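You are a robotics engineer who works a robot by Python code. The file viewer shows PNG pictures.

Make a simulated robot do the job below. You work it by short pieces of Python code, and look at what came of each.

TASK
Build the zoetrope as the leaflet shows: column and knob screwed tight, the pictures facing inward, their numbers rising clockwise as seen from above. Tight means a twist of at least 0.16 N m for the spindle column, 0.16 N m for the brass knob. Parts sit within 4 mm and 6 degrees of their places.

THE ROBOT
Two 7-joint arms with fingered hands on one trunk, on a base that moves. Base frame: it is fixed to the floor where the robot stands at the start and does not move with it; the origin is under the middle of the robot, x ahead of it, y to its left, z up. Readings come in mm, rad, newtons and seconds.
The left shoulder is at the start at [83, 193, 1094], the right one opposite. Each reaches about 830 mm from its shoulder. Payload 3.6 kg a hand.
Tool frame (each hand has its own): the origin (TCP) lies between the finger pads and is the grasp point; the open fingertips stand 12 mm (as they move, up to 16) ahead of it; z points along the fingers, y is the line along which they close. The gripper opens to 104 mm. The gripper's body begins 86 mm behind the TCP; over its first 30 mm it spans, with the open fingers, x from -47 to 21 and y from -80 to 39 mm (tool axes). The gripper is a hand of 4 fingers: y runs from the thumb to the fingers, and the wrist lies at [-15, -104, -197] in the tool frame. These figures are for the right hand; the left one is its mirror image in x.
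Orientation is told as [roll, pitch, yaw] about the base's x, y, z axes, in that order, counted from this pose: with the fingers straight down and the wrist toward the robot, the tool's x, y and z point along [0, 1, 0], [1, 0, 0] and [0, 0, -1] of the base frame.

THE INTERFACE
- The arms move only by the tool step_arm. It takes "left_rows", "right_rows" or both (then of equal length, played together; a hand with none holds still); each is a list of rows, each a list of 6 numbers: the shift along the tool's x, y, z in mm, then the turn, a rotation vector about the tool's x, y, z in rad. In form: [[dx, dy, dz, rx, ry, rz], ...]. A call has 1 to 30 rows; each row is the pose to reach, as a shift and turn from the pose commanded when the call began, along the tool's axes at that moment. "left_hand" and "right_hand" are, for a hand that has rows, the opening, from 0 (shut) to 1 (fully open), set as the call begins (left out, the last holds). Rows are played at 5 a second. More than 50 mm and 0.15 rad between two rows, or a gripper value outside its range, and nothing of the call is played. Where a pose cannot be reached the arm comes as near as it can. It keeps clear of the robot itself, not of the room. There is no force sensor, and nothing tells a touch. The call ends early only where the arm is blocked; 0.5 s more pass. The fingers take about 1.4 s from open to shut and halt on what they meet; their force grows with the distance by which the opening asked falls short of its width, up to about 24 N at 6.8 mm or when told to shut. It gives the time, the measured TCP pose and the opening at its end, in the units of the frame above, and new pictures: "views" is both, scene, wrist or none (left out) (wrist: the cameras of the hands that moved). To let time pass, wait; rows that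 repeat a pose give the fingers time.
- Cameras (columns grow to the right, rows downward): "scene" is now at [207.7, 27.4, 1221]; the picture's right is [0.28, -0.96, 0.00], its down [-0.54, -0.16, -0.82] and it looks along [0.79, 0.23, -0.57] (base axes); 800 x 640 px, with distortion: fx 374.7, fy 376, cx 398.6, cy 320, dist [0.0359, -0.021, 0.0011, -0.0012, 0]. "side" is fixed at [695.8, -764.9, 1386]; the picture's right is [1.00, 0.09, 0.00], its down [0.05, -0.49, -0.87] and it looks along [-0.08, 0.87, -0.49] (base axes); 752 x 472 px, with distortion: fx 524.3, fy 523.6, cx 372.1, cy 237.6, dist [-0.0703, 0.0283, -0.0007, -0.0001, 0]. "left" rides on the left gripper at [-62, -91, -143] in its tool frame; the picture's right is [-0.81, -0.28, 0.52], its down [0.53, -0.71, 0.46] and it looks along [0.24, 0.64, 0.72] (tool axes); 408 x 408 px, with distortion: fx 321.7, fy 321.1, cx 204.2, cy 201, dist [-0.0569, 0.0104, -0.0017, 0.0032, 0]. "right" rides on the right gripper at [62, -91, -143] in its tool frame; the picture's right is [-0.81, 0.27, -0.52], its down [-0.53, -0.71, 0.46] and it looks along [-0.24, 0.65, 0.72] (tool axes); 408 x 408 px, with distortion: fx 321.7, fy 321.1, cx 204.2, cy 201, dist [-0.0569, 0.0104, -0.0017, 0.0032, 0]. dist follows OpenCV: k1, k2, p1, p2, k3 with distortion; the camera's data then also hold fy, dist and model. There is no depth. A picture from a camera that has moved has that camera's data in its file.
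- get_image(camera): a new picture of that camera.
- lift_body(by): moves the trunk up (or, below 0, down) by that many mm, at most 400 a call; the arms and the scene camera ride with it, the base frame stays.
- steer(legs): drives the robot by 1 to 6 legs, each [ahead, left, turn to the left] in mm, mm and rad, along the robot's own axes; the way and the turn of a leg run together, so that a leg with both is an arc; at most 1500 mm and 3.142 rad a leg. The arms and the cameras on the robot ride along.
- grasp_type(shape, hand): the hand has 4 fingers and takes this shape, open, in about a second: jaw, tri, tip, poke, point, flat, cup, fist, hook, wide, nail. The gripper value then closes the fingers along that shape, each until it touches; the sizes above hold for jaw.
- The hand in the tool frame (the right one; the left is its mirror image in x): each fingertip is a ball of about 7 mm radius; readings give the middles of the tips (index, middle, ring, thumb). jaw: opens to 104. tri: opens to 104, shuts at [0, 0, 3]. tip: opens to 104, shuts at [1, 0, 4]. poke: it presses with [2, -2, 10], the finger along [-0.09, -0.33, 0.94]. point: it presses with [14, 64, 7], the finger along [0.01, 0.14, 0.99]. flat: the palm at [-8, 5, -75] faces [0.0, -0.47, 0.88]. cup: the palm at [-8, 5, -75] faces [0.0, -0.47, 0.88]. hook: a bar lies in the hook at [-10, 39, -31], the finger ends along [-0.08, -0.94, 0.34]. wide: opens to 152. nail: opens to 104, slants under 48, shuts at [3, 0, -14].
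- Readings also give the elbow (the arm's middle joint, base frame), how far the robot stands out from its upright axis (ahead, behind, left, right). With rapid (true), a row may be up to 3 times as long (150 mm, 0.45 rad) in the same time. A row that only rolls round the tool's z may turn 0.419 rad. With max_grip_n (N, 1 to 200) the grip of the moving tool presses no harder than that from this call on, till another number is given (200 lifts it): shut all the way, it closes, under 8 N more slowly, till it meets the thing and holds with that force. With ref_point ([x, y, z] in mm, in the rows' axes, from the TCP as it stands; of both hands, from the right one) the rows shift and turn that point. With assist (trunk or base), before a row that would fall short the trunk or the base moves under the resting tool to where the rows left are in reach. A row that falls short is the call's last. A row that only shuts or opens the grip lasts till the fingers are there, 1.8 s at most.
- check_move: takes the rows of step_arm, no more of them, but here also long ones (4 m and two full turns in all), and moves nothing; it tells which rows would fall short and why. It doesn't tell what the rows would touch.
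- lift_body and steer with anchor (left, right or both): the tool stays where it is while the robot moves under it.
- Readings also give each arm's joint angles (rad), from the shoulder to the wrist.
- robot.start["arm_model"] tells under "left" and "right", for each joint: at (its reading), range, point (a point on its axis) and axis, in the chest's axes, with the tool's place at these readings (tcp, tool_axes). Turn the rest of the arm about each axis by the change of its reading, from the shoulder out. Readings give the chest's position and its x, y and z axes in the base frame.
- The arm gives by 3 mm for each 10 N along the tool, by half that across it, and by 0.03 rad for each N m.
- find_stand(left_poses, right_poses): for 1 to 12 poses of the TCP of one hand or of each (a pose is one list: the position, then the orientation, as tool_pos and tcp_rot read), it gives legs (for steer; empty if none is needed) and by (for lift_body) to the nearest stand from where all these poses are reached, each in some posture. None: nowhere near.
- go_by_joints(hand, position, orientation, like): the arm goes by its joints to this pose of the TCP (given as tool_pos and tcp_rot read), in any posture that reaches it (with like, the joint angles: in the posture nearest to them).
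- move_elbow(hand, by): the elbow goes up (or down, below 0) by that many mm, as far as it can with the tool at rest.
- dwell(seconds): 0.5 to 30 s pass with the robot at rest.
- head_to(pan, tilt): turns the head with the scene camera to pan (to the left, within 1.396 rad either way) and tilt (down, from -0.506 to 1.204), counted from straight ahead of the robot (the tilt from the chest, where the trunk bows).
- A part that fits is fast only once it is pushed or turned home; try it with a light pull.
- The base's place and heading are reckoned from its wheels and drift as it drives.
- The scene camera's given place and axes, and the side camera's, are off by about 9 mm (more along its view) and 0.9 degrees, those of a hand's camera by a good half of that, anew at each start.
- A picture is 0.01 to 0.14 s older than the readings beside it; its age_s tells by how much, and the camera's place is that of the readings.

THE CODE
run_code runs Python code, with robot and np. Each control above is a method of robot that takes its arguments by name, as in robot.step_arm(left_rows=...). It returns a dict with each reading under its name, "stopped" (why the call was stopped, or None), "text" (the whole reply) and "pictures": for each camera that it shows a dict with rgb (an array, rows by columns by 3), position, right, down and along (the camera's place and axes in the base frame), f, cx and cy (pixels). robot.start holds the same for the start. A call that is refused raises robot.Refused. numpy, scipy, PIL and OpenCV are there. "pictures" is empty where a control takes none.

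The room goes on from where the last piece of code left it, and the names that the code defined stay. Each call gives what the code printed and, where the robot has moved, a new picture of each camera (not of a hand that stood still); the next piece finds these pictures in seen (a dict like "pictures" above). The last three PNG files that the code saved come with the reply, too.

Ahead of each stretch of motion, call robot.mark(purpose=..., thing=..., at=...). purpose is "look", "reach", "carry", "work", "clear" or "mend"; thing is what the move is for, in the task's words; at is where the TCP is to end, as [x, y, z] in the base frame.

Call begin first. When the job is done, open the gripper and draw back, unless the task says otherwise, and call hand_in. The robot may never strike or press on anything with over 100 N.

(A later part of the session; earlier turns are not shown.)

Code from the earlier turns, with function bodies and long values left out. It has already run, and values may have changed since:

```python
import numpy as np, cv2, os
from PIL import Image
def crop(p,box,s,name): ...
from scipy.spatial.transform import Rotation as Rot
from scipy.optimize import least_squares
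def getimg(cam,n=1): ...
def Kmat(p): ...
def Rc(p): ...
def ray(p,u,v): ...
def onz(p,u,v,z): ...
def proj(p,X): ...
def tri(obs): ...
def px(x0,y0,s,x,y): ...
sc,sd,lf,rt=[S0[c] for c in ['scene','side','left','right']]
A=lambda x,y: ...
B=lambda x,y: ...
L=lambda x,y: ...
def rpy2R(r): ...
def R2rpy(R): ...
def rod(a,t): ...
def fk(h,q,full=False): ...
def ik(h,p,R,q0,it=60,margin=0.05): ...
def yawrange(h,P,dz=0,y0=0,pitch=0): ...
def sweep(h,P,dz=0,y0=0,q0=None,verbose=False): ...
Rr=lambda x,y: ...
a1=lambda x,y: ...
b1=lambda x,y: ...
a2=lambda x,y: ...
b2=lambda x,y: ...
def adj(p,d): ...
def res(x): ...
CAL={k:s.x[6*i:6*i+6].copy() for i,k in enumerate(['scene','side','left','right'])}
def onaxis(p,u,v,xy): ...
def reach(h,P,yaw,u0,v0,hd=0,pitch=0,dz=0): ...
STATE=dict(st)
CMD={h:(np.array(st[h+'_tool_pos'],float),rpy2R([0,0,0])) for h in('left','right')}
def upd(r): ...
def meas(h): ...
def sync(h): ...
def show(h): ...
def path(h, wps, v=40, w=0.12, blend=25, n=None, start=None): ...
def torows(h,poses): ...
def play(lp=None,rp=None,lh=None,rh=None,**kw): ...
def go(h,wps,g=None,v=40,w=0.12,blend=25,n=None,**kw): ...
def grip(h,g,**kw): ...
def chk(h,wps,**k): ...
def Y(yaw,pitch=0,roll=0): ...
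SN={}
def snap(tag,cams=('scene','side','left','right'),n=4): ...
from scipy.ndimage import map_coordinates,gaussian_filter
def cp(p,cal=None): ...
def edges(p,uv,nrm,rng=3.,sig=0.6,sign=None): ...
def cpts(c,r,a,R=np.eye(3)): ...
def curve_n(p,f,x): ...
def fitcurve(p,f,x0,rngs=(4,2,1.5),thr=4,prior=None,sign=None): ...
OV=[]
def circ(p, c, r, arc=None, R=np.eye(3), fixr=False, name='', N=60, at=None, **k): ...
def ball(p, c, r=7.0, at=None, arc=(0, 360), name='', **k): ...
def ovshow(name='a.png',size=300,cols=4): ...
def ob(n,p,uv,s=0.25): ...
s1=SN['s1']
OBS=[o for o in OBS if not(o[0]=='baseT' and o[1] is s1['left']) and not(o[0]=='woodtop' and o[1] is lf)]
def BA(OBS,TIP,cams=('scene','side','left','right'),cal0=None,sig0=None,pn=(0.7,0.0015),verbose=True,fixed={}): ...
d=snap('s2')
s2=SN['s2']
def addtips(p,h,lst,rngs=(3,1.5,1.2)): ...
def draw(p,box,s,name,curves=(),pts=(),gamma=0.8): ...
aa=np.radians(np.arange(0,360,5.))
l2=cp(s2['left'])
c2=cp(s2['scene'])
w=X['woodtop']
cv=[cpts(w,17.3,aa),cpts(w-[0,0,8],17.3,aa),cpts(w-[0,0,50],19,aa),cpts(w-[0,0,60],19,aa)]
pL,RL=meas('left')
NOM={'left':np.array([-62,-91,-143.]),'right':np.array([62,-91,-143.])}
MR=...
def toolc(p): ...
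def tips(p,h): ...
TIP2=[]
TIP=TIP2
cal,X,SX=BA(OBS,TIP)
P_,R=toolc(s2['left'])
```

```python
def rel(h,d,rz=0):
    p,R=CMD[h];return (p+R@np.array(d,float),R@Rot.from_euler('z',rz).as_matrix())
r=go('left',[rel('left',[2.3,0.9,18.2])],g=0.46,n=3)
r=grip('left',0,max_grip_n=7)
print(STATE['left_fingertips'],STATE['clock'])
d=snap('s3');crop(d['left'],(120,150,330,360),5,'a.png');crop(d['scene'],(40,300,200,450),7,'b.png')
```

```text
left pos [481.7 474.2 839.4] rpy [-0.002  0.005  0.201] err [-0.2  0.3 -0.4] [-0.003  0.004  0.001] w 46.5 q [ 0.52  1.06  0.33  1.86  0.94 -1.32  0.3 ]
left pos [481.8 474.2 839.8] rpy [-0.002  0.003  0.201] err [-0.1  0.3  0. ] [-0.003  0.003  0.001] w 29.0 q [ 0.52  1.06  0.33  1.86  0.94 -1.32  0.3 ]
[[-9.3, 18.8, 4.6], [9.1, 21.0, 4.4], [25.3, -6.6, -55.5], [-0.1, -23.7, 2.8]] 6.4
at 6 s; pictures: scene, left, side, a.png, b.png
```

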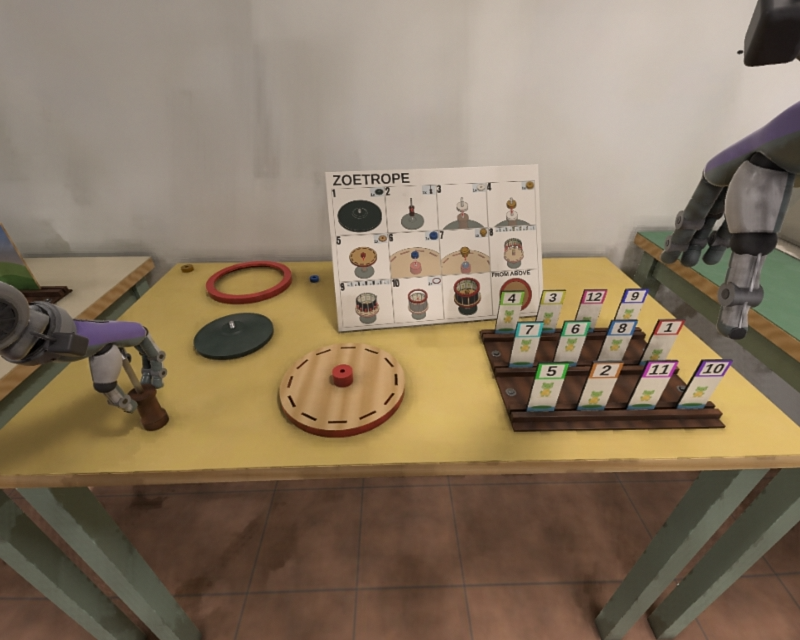

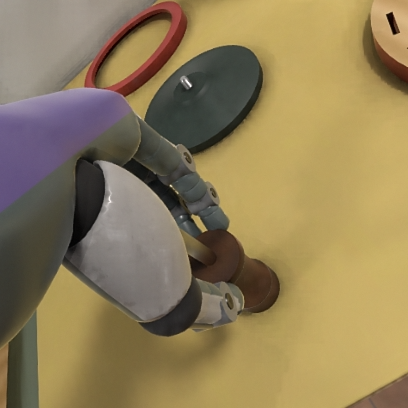

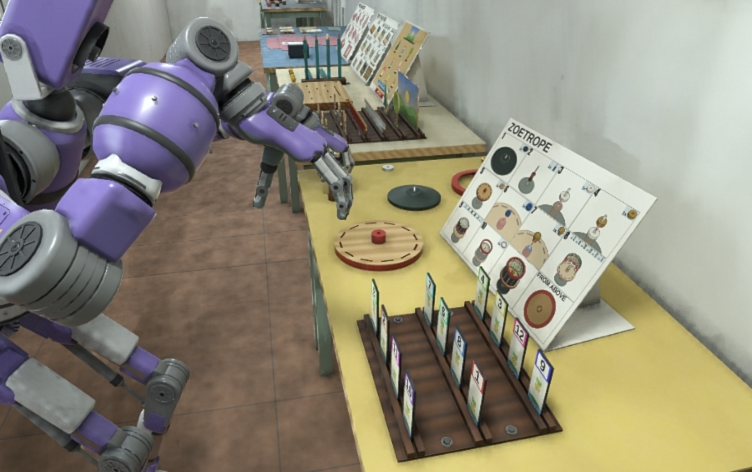

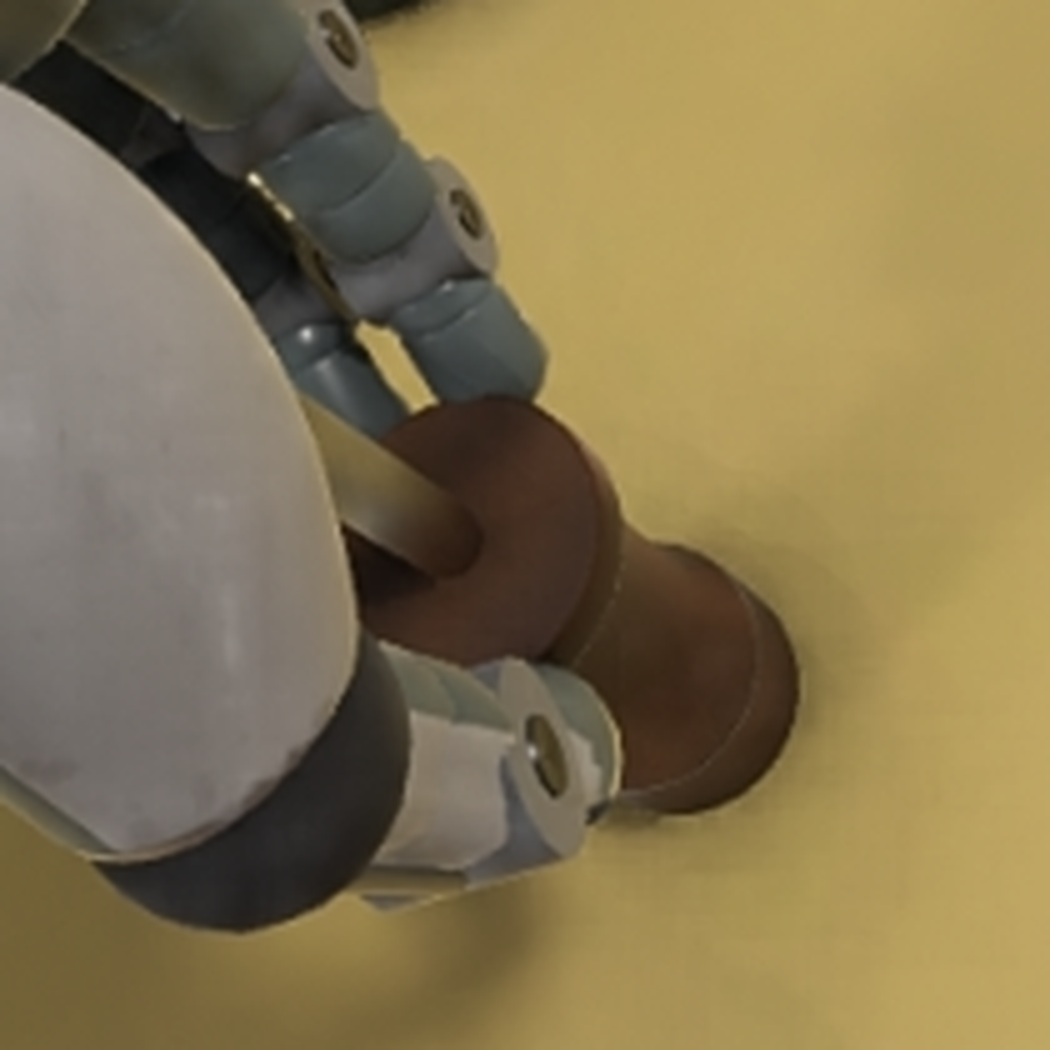

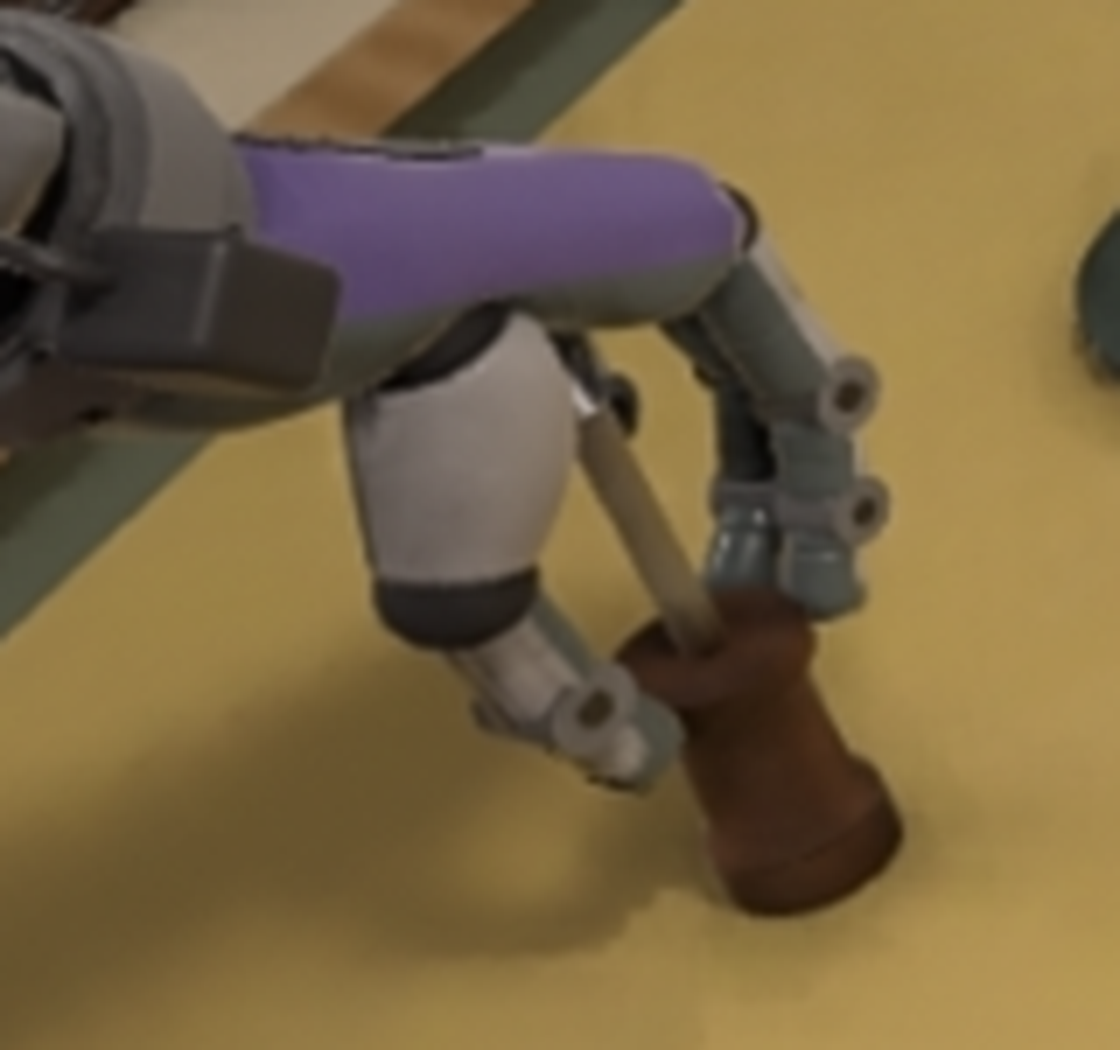

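```python
def fitmulti(items,x0,prior,rngs=(4,2,1.2),thr=3,name='',ov=True,fs=0.35):
    x0=np.array(x0,float);x=x0.copy()
    for rg in rngs:
        E=[]
        for it in items:
            p,f=it[:2];uv,n=curve_n(p,f,x);e,w=edges(p,uv,n,rg,sign=it[2] if len(it)>2 else None);E.append((e,n,w>thr))
        def rs(y): return np.r_[np.concatenate([((proj(it[0],it[1](y,0))-e)*n).sum(1)[ok] for it,(e,n,ok) in zip(items,E)]),(y-x0)/np.array(prior)*0.3]
        s=least_squares(rs,x,loss='cauchy',f_scale=max(fs,rg/5),x_scale=np.array(prior));x=s.x
    r=s.fun[:-len(x)];sdv=np.sqrt(np.diag(np.linalg.pinv(s.jac.T@s.jac)))*0.5
    if ov:
        ps=[]
        for it in items:
            if not any(it[0] is q for q in ps): ps.append(it[0])
        for q in ps:
            ii=[i for i,it in enumerate(items) if it[0] is q];cv=np.vstack([proj(q,items[i][1](x,0)) for i in ii])
            e=np.vstack([E[i][0] for i in ii]);n=np.vstack([E[i][1] for i in ii]);ok=np.concatenate([E[i][2] for i in ii])
            OV.append((q,cv,e[ok],(np.abs(((cv-e)*n).sum(1))<0.6)[ok],cv.mean(0),name))
    print(name,x.round(3),'+-',sdv.round(3),'inl %d/%d md %.2f'%((np.abs(r)<0.6).sum(),sum(len(e[0]) for e in E),np.median(np.abs(r))))
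    return x
def frame(x): return np.array(x[:3]),Rot.from_rotvec([x[3],x[4],0]).as_matrix()
def arcf(p,z,r,arcs,fr=frame,step=5):
    a=np.radians(np.concatenate([np.arange(l,h+.1,step) for l,h in arcs]))
    def f(x,d):
        c,R=fr(x);zz=z(x) if callable(z) else z;rr=r(x) if callable(r) else r;c=c+R[:,2]*zz;dd=R.T@(np.array(p['position'])-c)
        return cpts(c,rr,np.arctan2(dd[1],dd[0])+a+d,R)
    return (p,f)
def linef(p,z0,z1,r,side,fr=frame,n=15):
    zs=np.linspace(z0,z1,n)
    def f(x,d):
        c,R=fr(x);rr=r(x) if callable(r) else r;dd=R.T@(np.array(p['position'])-c);a=np.arctan2(dd[1],dd[0])+side*np.arccos(rr/np.hypot(dd[0],dd[1]))
        return c+np.c_[rr*np.cos(a)+0*zs,rr*np.sin(a)+0*zs,zs+d*side*100]@R.T
    return (p,f)
# shape from the standing column
l2=cp(s2['left']);c2=cp(s2['scene']);l1=cp(s1['left']);c1=cp(s1['scene'])
def colitems(p,top=[(0,355)],bot=[(-85,85)],sp=(12,60),H=lambda x:-x[5],rb=lambda x:x[6],rs=lambda x:x[7]):
    it=[]
    if top: it.append(arcf(p,0,17.0,top))
    if bot: it.append(arcf(p,H,rb,bot))
    if sp: it+=[linef(p,*sp,rs,1),linef(p,*sp,rs,-1)]
    return it
for nm,its in (('s1',colitems(l1)+colitems(c1,[(90,270)])),('s2',colitems(l2,bot=[(-40,85)],sp=(5,25))+colitems(c2,[(90,270)]))):
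    x=fitmulti(its,[482,473.5,840,0,0,57,17,4],[3,3,3,.03,.03,3,2,1],name=nm)
s3=SN['s3'];l3=cp(s3['left']);c3=cp(s3['scene'])
x3=fitmulti(colitems(l3,[(-10,170)],[(-40,85)],(4,16),-x[5],x[6],x[7])+colitems(c3,[(-90,130)],[(-85,85)],(10,55),-x[5],x[6],x[7]),[481,473.5,841,0,-.03],[3,3,3,.05,.05],name='s3')
ovshow('a.png',400,2)
```

```text
s1 [482.729 472.111 840.744   0.019  -0.011  60.564  16.314   3.915] +- [0.138 0.155 0.435 0.005 0.005 0.583 0.29  0.091] inl 162/239 md 0.31
s2 [482.271 474.003 839.741  -0.01    0.017  59.42   16.131   4.102] +- [0.166 0.177 0.298 0.005 0.004 0.382 0.284 0.064] inl 201/230 md 0.17
s3 [480.79  473.228 840.157  -0.008   0.014] +- [0.148 0.15  0.3   0.002 0.002] inl 167/203 md 0.17
at 6 s; pictures: a.png
```

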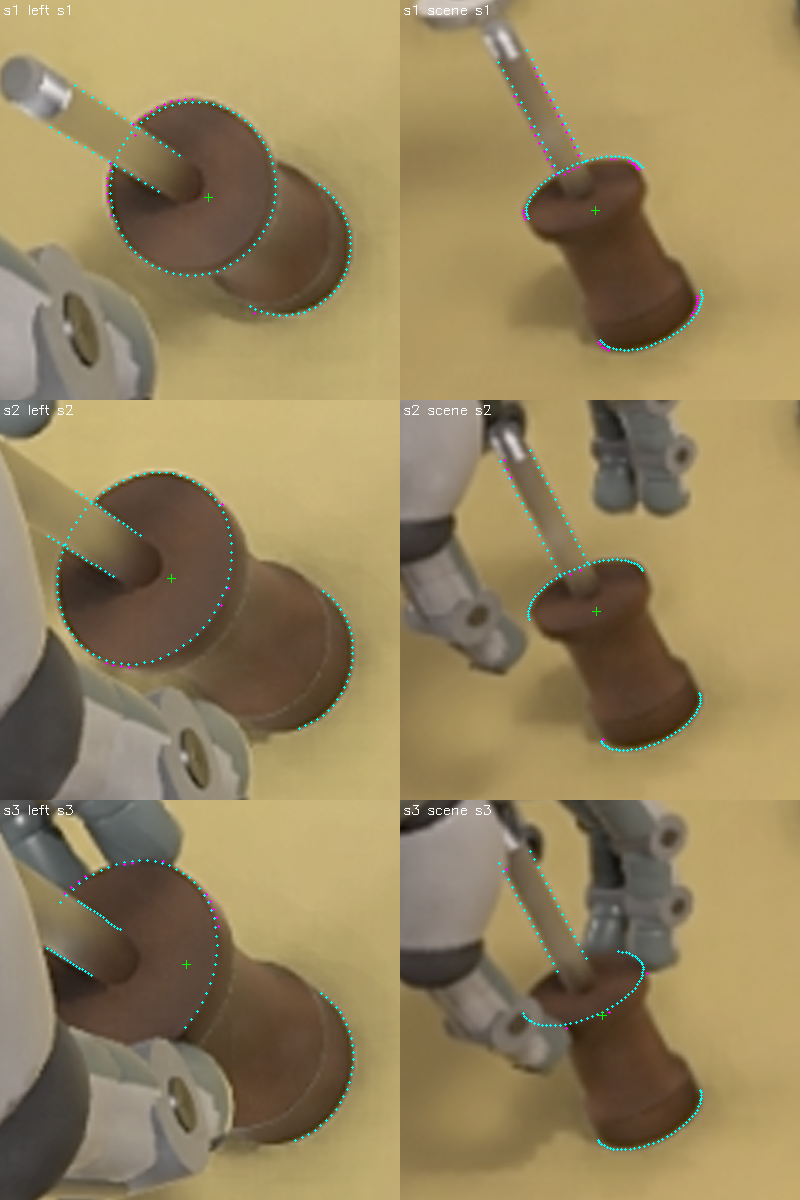

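```python
robot.mark(purpose='carry',thing='spindle column',at=[690,490,875])
p0=CMD['left'][0]
r=go('left',[(p0+[0,0,70],Y(0.2)),([480,215,940],Y(0.4))],blend=40,max_grip_n=12)
d=snap('s4');crop(d['left'],(120,150,330,360),5,'a.png')
print(STATE['left_fingertips'],STATE['left_elbow'],STATE['stands out'])
```

```text
left pos [478.5 214.  939.8] rpy [ 0.004 -0.004  0.401] err [-1.5 -1.  -0.2] [ 0.005 -0.002  0.001] w 26.3 q [ 1.64  0.9  -0.8   2.31  0.84 -2.    1.36]
[[-9.3, 18.8, 4.6], [9.3, 20.4, 3.1], [25.6, -4.7, -65.4], [-0.3, -21.9, 3.3]] [276.1, 425.9, 1009.9] [618.0, 279.0, 499.0, 438.0]
at 9 s; pictures: scene, left, side, a.png
```

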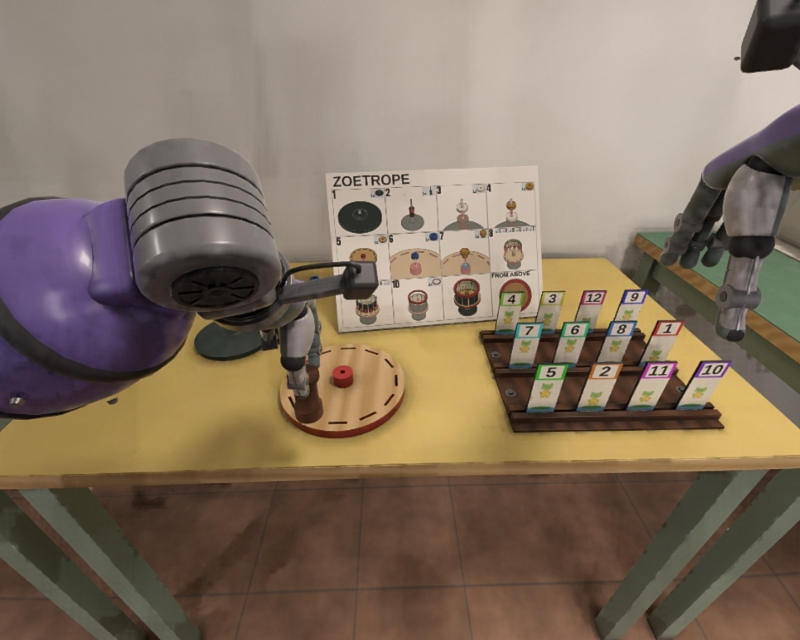

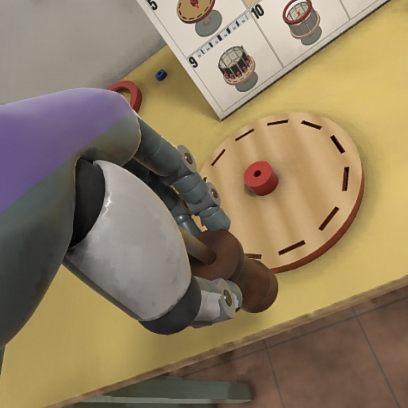

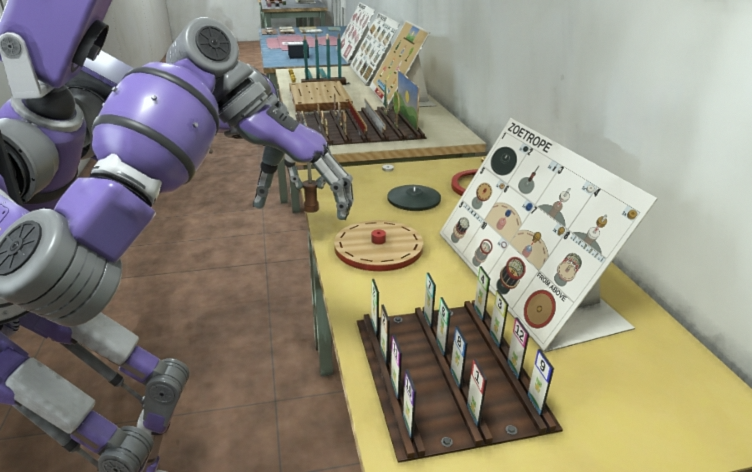

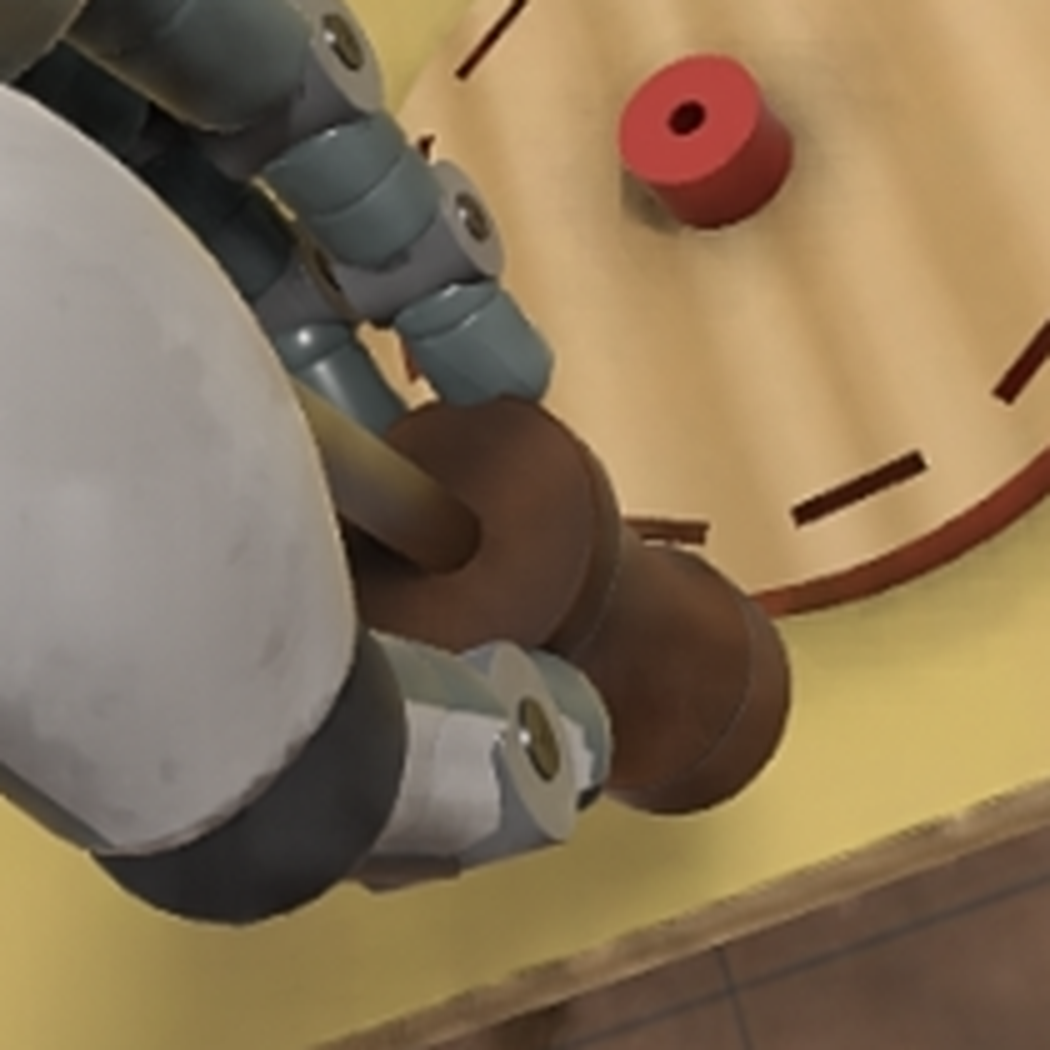

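```python
print(STATE['robot x, y, heading'])
r=upd(robot.steer(legs=[[202,286,0]]));print(r['text'])
r=upd(robot.head_to(pan=0.35,tilt=0.8))
sync('left');sync('right')
d=snap('t0');crop(d['scene'],(0,0,800,640),1.8,'a.png');crop(d['right'],(0,0,408,408),2.5,'b.png')
```

```text
[-0.2, -1.5, 0.0]
clock: 12.1
left_tool_pos: [672.9, 505.0, 940.8]
left_tcp_rot: [-0.001, -0.004, 0.404]
left_width: 26.3
left_shape: tri
left_fingertips: [[-9.3, 18.8, 4.6], [9.3, 20.4, 3.1], [24.5, -4.0, -65.1], [-0.3, -21.9, 3.3]]
left_joint angles: [1.634, 0.904, -0.801, 2.307, 0.846, -2.002, 1.356]
left_elbow: [470.5, 714.4, 1009.1]
right_tool_pos: [739.0, 166.2, 1064.1]
right_tcp_rot: [0.0, -0.001, 0.01]
right_width: 103.9
right_shape: jaw
right_fingertips: [[5.3, 57.5, 3.9], [-10.7, 59.1, 3.5], [-28.1, 58.9, 0.5], [-0.3, -59.0, 1.2]]
right_joint angles: [2.093, 0.651, -0.93, 1.911, -2.047, 1.881, -2.138]
right_elbow: [542.1, -73.4, 1094.7]
trunk travel left (down, up): [-325.0, 211.0]
robot x, y, heading: [196.6, 291.5, 0.01]
stands out: [617.0, 280.0, 499.0, 438.0]
chest position: [262.9, 289.0, 1103.3]
chest axes: [[0.8389, 0.0078, -0.5443], [-0.0091, 1.0, 0.0003], [0.5443, 0.0047, 0.8389]]
head pan, tilt: [0.281, 0.6]
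at 13 s; pictures: scene, right, left, side, a.png, b.png
```

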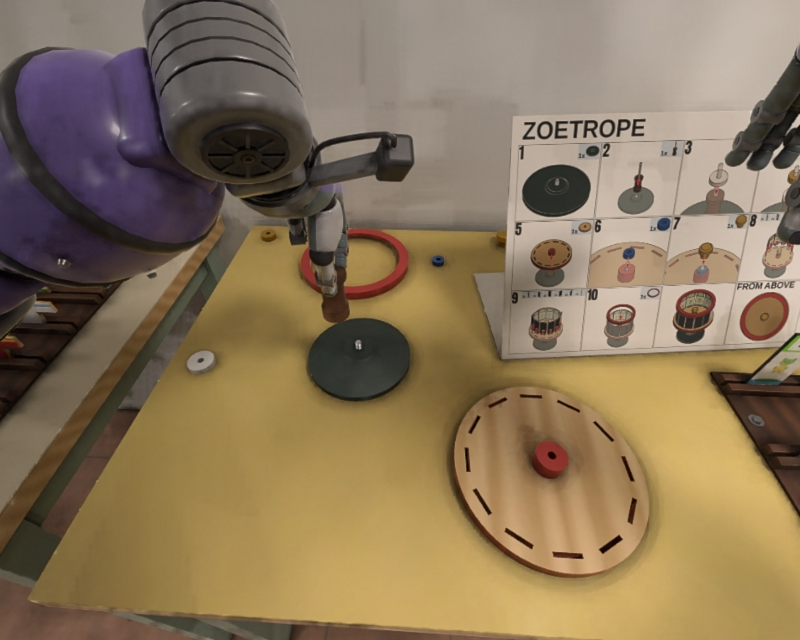

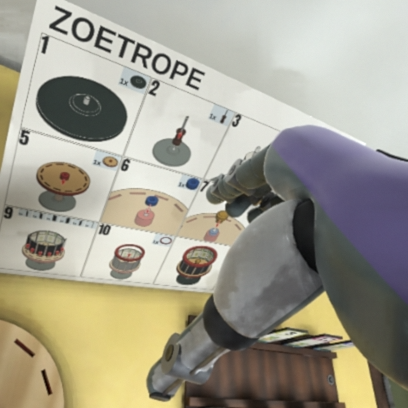

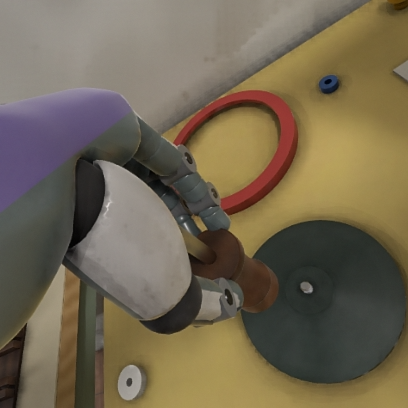

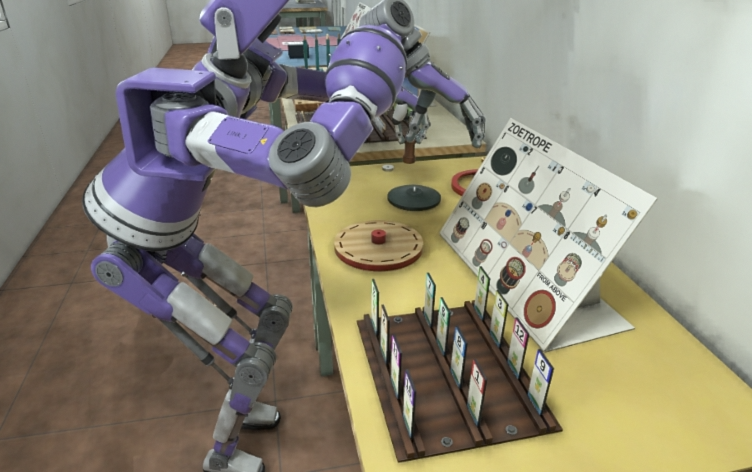

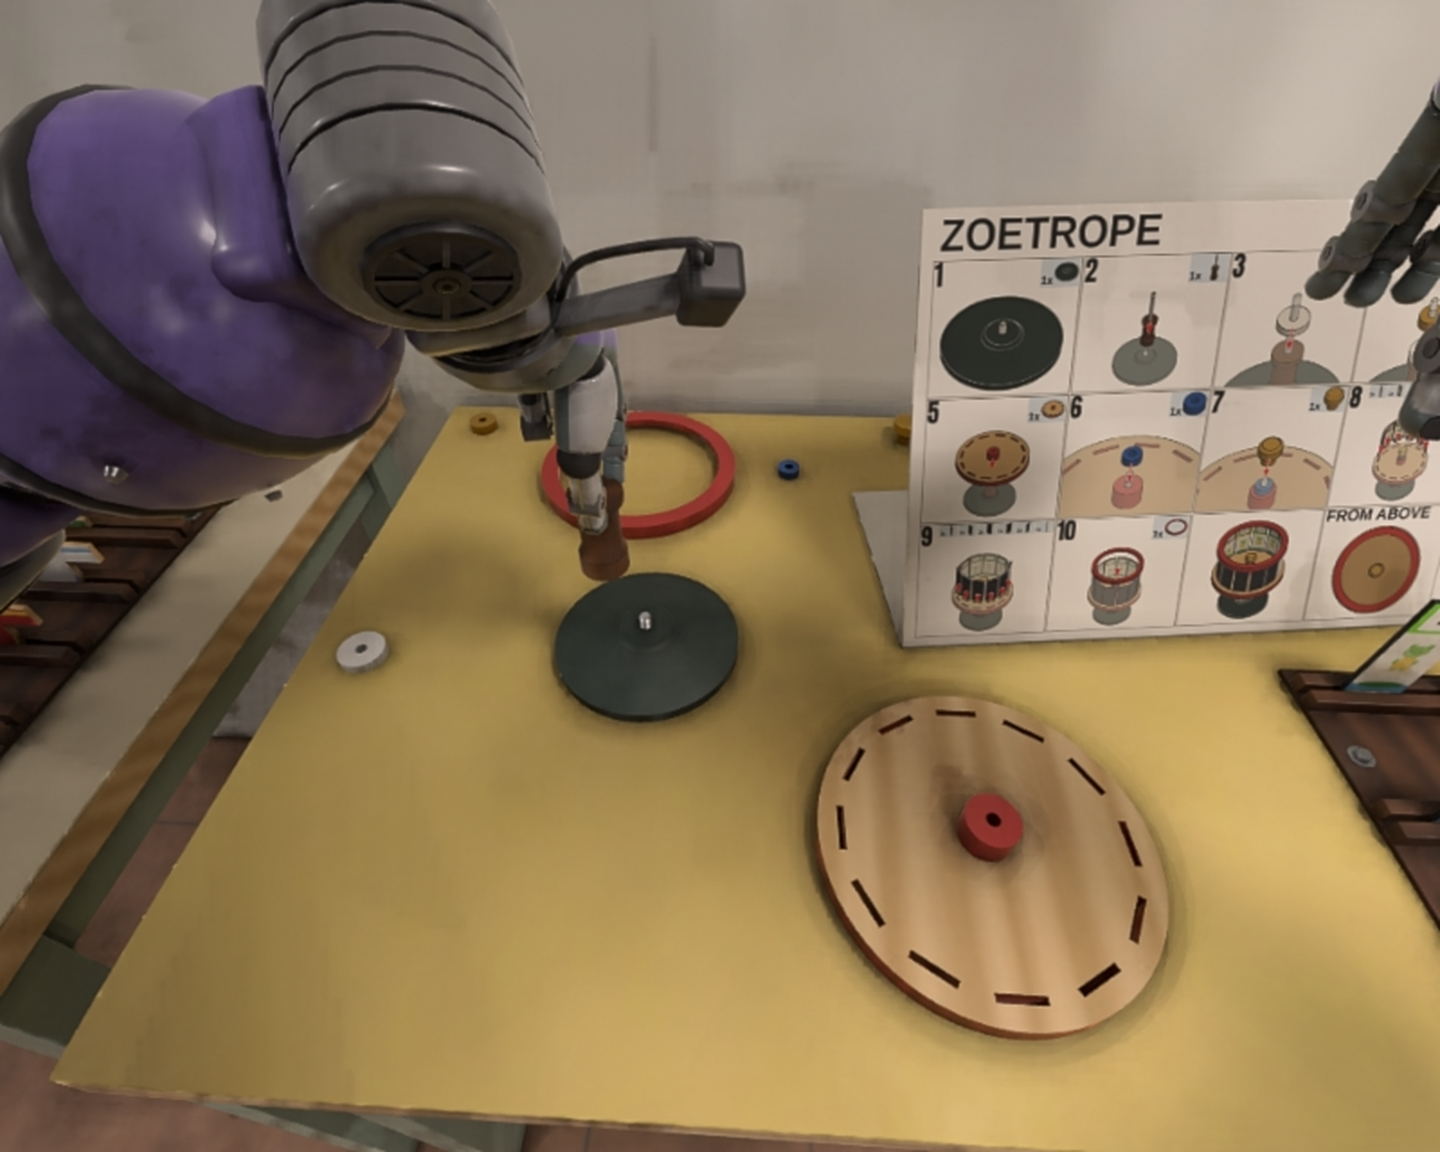

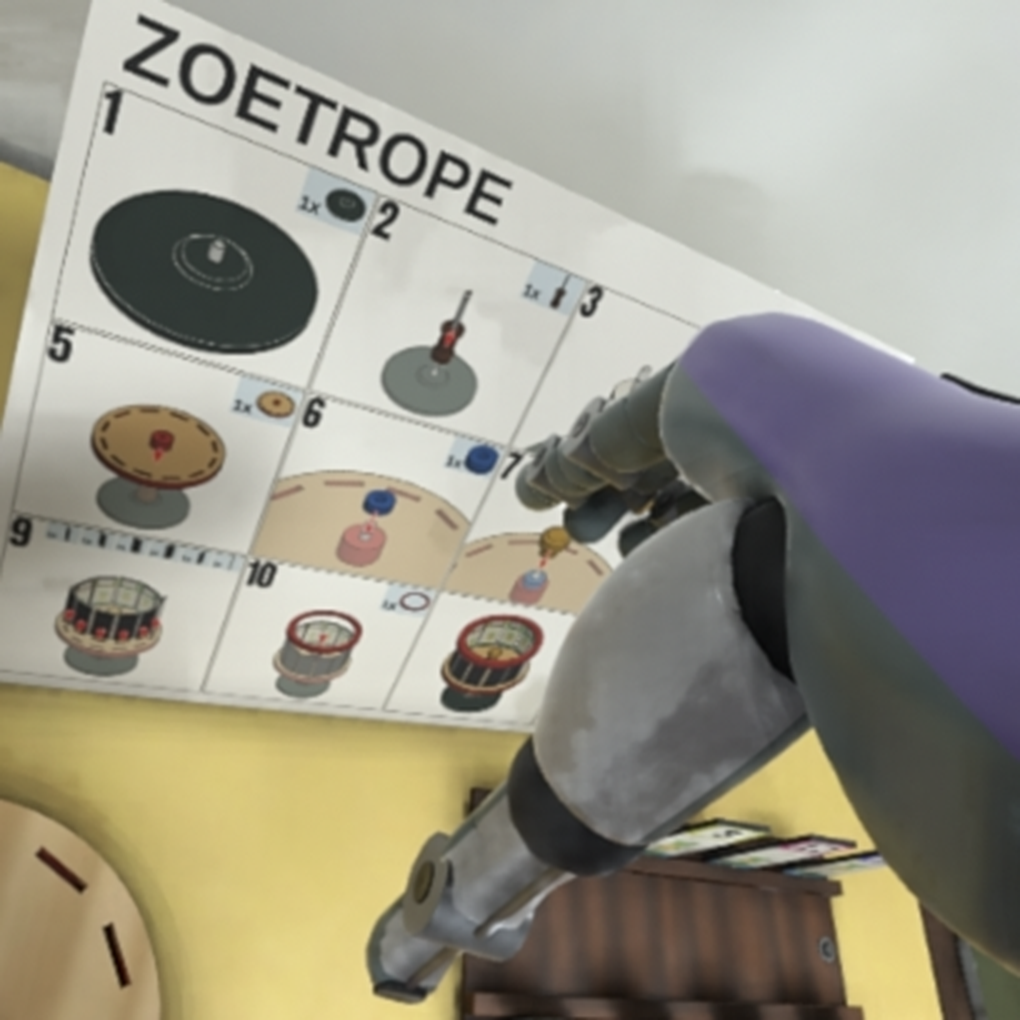

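```python
t0=SN['t0'];s4=SN['s4']
def slotcurve(c,ang,L,W,n=7):
    # outline of a slot with centre c, radial direction ang
    e=np.array([np.cos(ang),np.sin(ang),0]);t=np.array([-e[1],e[0],0]);s=np.linspace(-.4,.4,n)
    def f(d):
        return np.vstack([c+e*W/2+np.outer(s+d,t*L),c-e*W/2-np.outer(s+d,t*L),c+t*L/2-np.outer(np.array([-.15,0,.15])+d,e*W),c-t*L/2+np.outer(np.array([-.15,0,.15])+d,e*W)])
    return f
def darkblobs(p,c,Rs=78):
    # rectify the disc's top, find the slots
    g=np.arange(-100,100,0.5);xx,yy=np.meshgrid(g,g);uv=proj(p,np.c_[c[0]+xx.ravel(),c[1]+yy.ravel(),np.full(xx.size,c[2])])
    im=np.stack([map_coordinates(p['rgb'][...,k].astype(float),[uv[:,1],uv[:,0]],order=1,cval=200).reshape(xx.shape) for k in range(3)],-1)
    G=im[...,1];bg=cv2.medianBlur(G.astype(np.uint8),41).astype(float);m=((G<bg*0.68)&(np.abs(np.hypot(xx,yy)-Rs)<11)).astype(np.uint8)
    n,lab,stt,cen=cv2.connectedComponentsWithStats(m);out=[]
    for i in range(1,n):
        q=np.c_[xx[lab==i],yy[lab==i]];
        if len(q)<80: continue
        ev=np.sqrt(np.linalg.eigvalsh(np.cov(q.T))*12);mm=q.mean(0)
        if 22<ev[1]<36 and ev[0]<7: out.append((mm+c[:2],ev))
    return out,im.astype(np.uint8)
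ims=[]
for p in (lf,sc,sd,s4['left'],t0['scene'],t0['side']):
    q=cp(p);o,im=darkblobs(q,np.array([617.4,237.2,795]));ims.append(im)
    P_=np.array([a for a,b in o]);s=least_squares(lambda x:np.hypot(*(P_-x[:2]).T)-x[2],[617,237,78])
    an=np.arctan2(*(P_-s.x[:2]).T[::-1]);print(p['tag'],p['cam'],len(o),s.x,np.degrees(np.angle(np.exp(12j*an).mean())/12).round(2),np.mean([b for a,b in o],0))
Image.fromarray(np.vstack([np.hstack(ims[:3]),np.hstack(ims[3:])])).save('a.png')
crop(t0['left'],(230,210,408,395),6,'b.png');crop(t0['scene'],(290,250,430,410),7,'c.png')
```

```text
s0 left 12 [617.332 237.044  84.474] -12.88 [ 4.528 26.691]
s0 scene 12 [617.402 237.256  84.203] -12.95 [ 4.288 25.99 ]
s0 side 7 [617.25  238.26   84.465] -13.25 [ 3.862 24.003]
s4 left 8 [619.419 237.692  84.604] -12.9 [ 4.538 26.738]
t0 scene 12 [616.828 236.242  84.557] -12.82 [ 4.449 26.837]
t0 side 7 [617.221 238.263  84.442] -13.15 [ 3.871 23.884]
at 13 s; pictures: a.png, b.png, c.png
```

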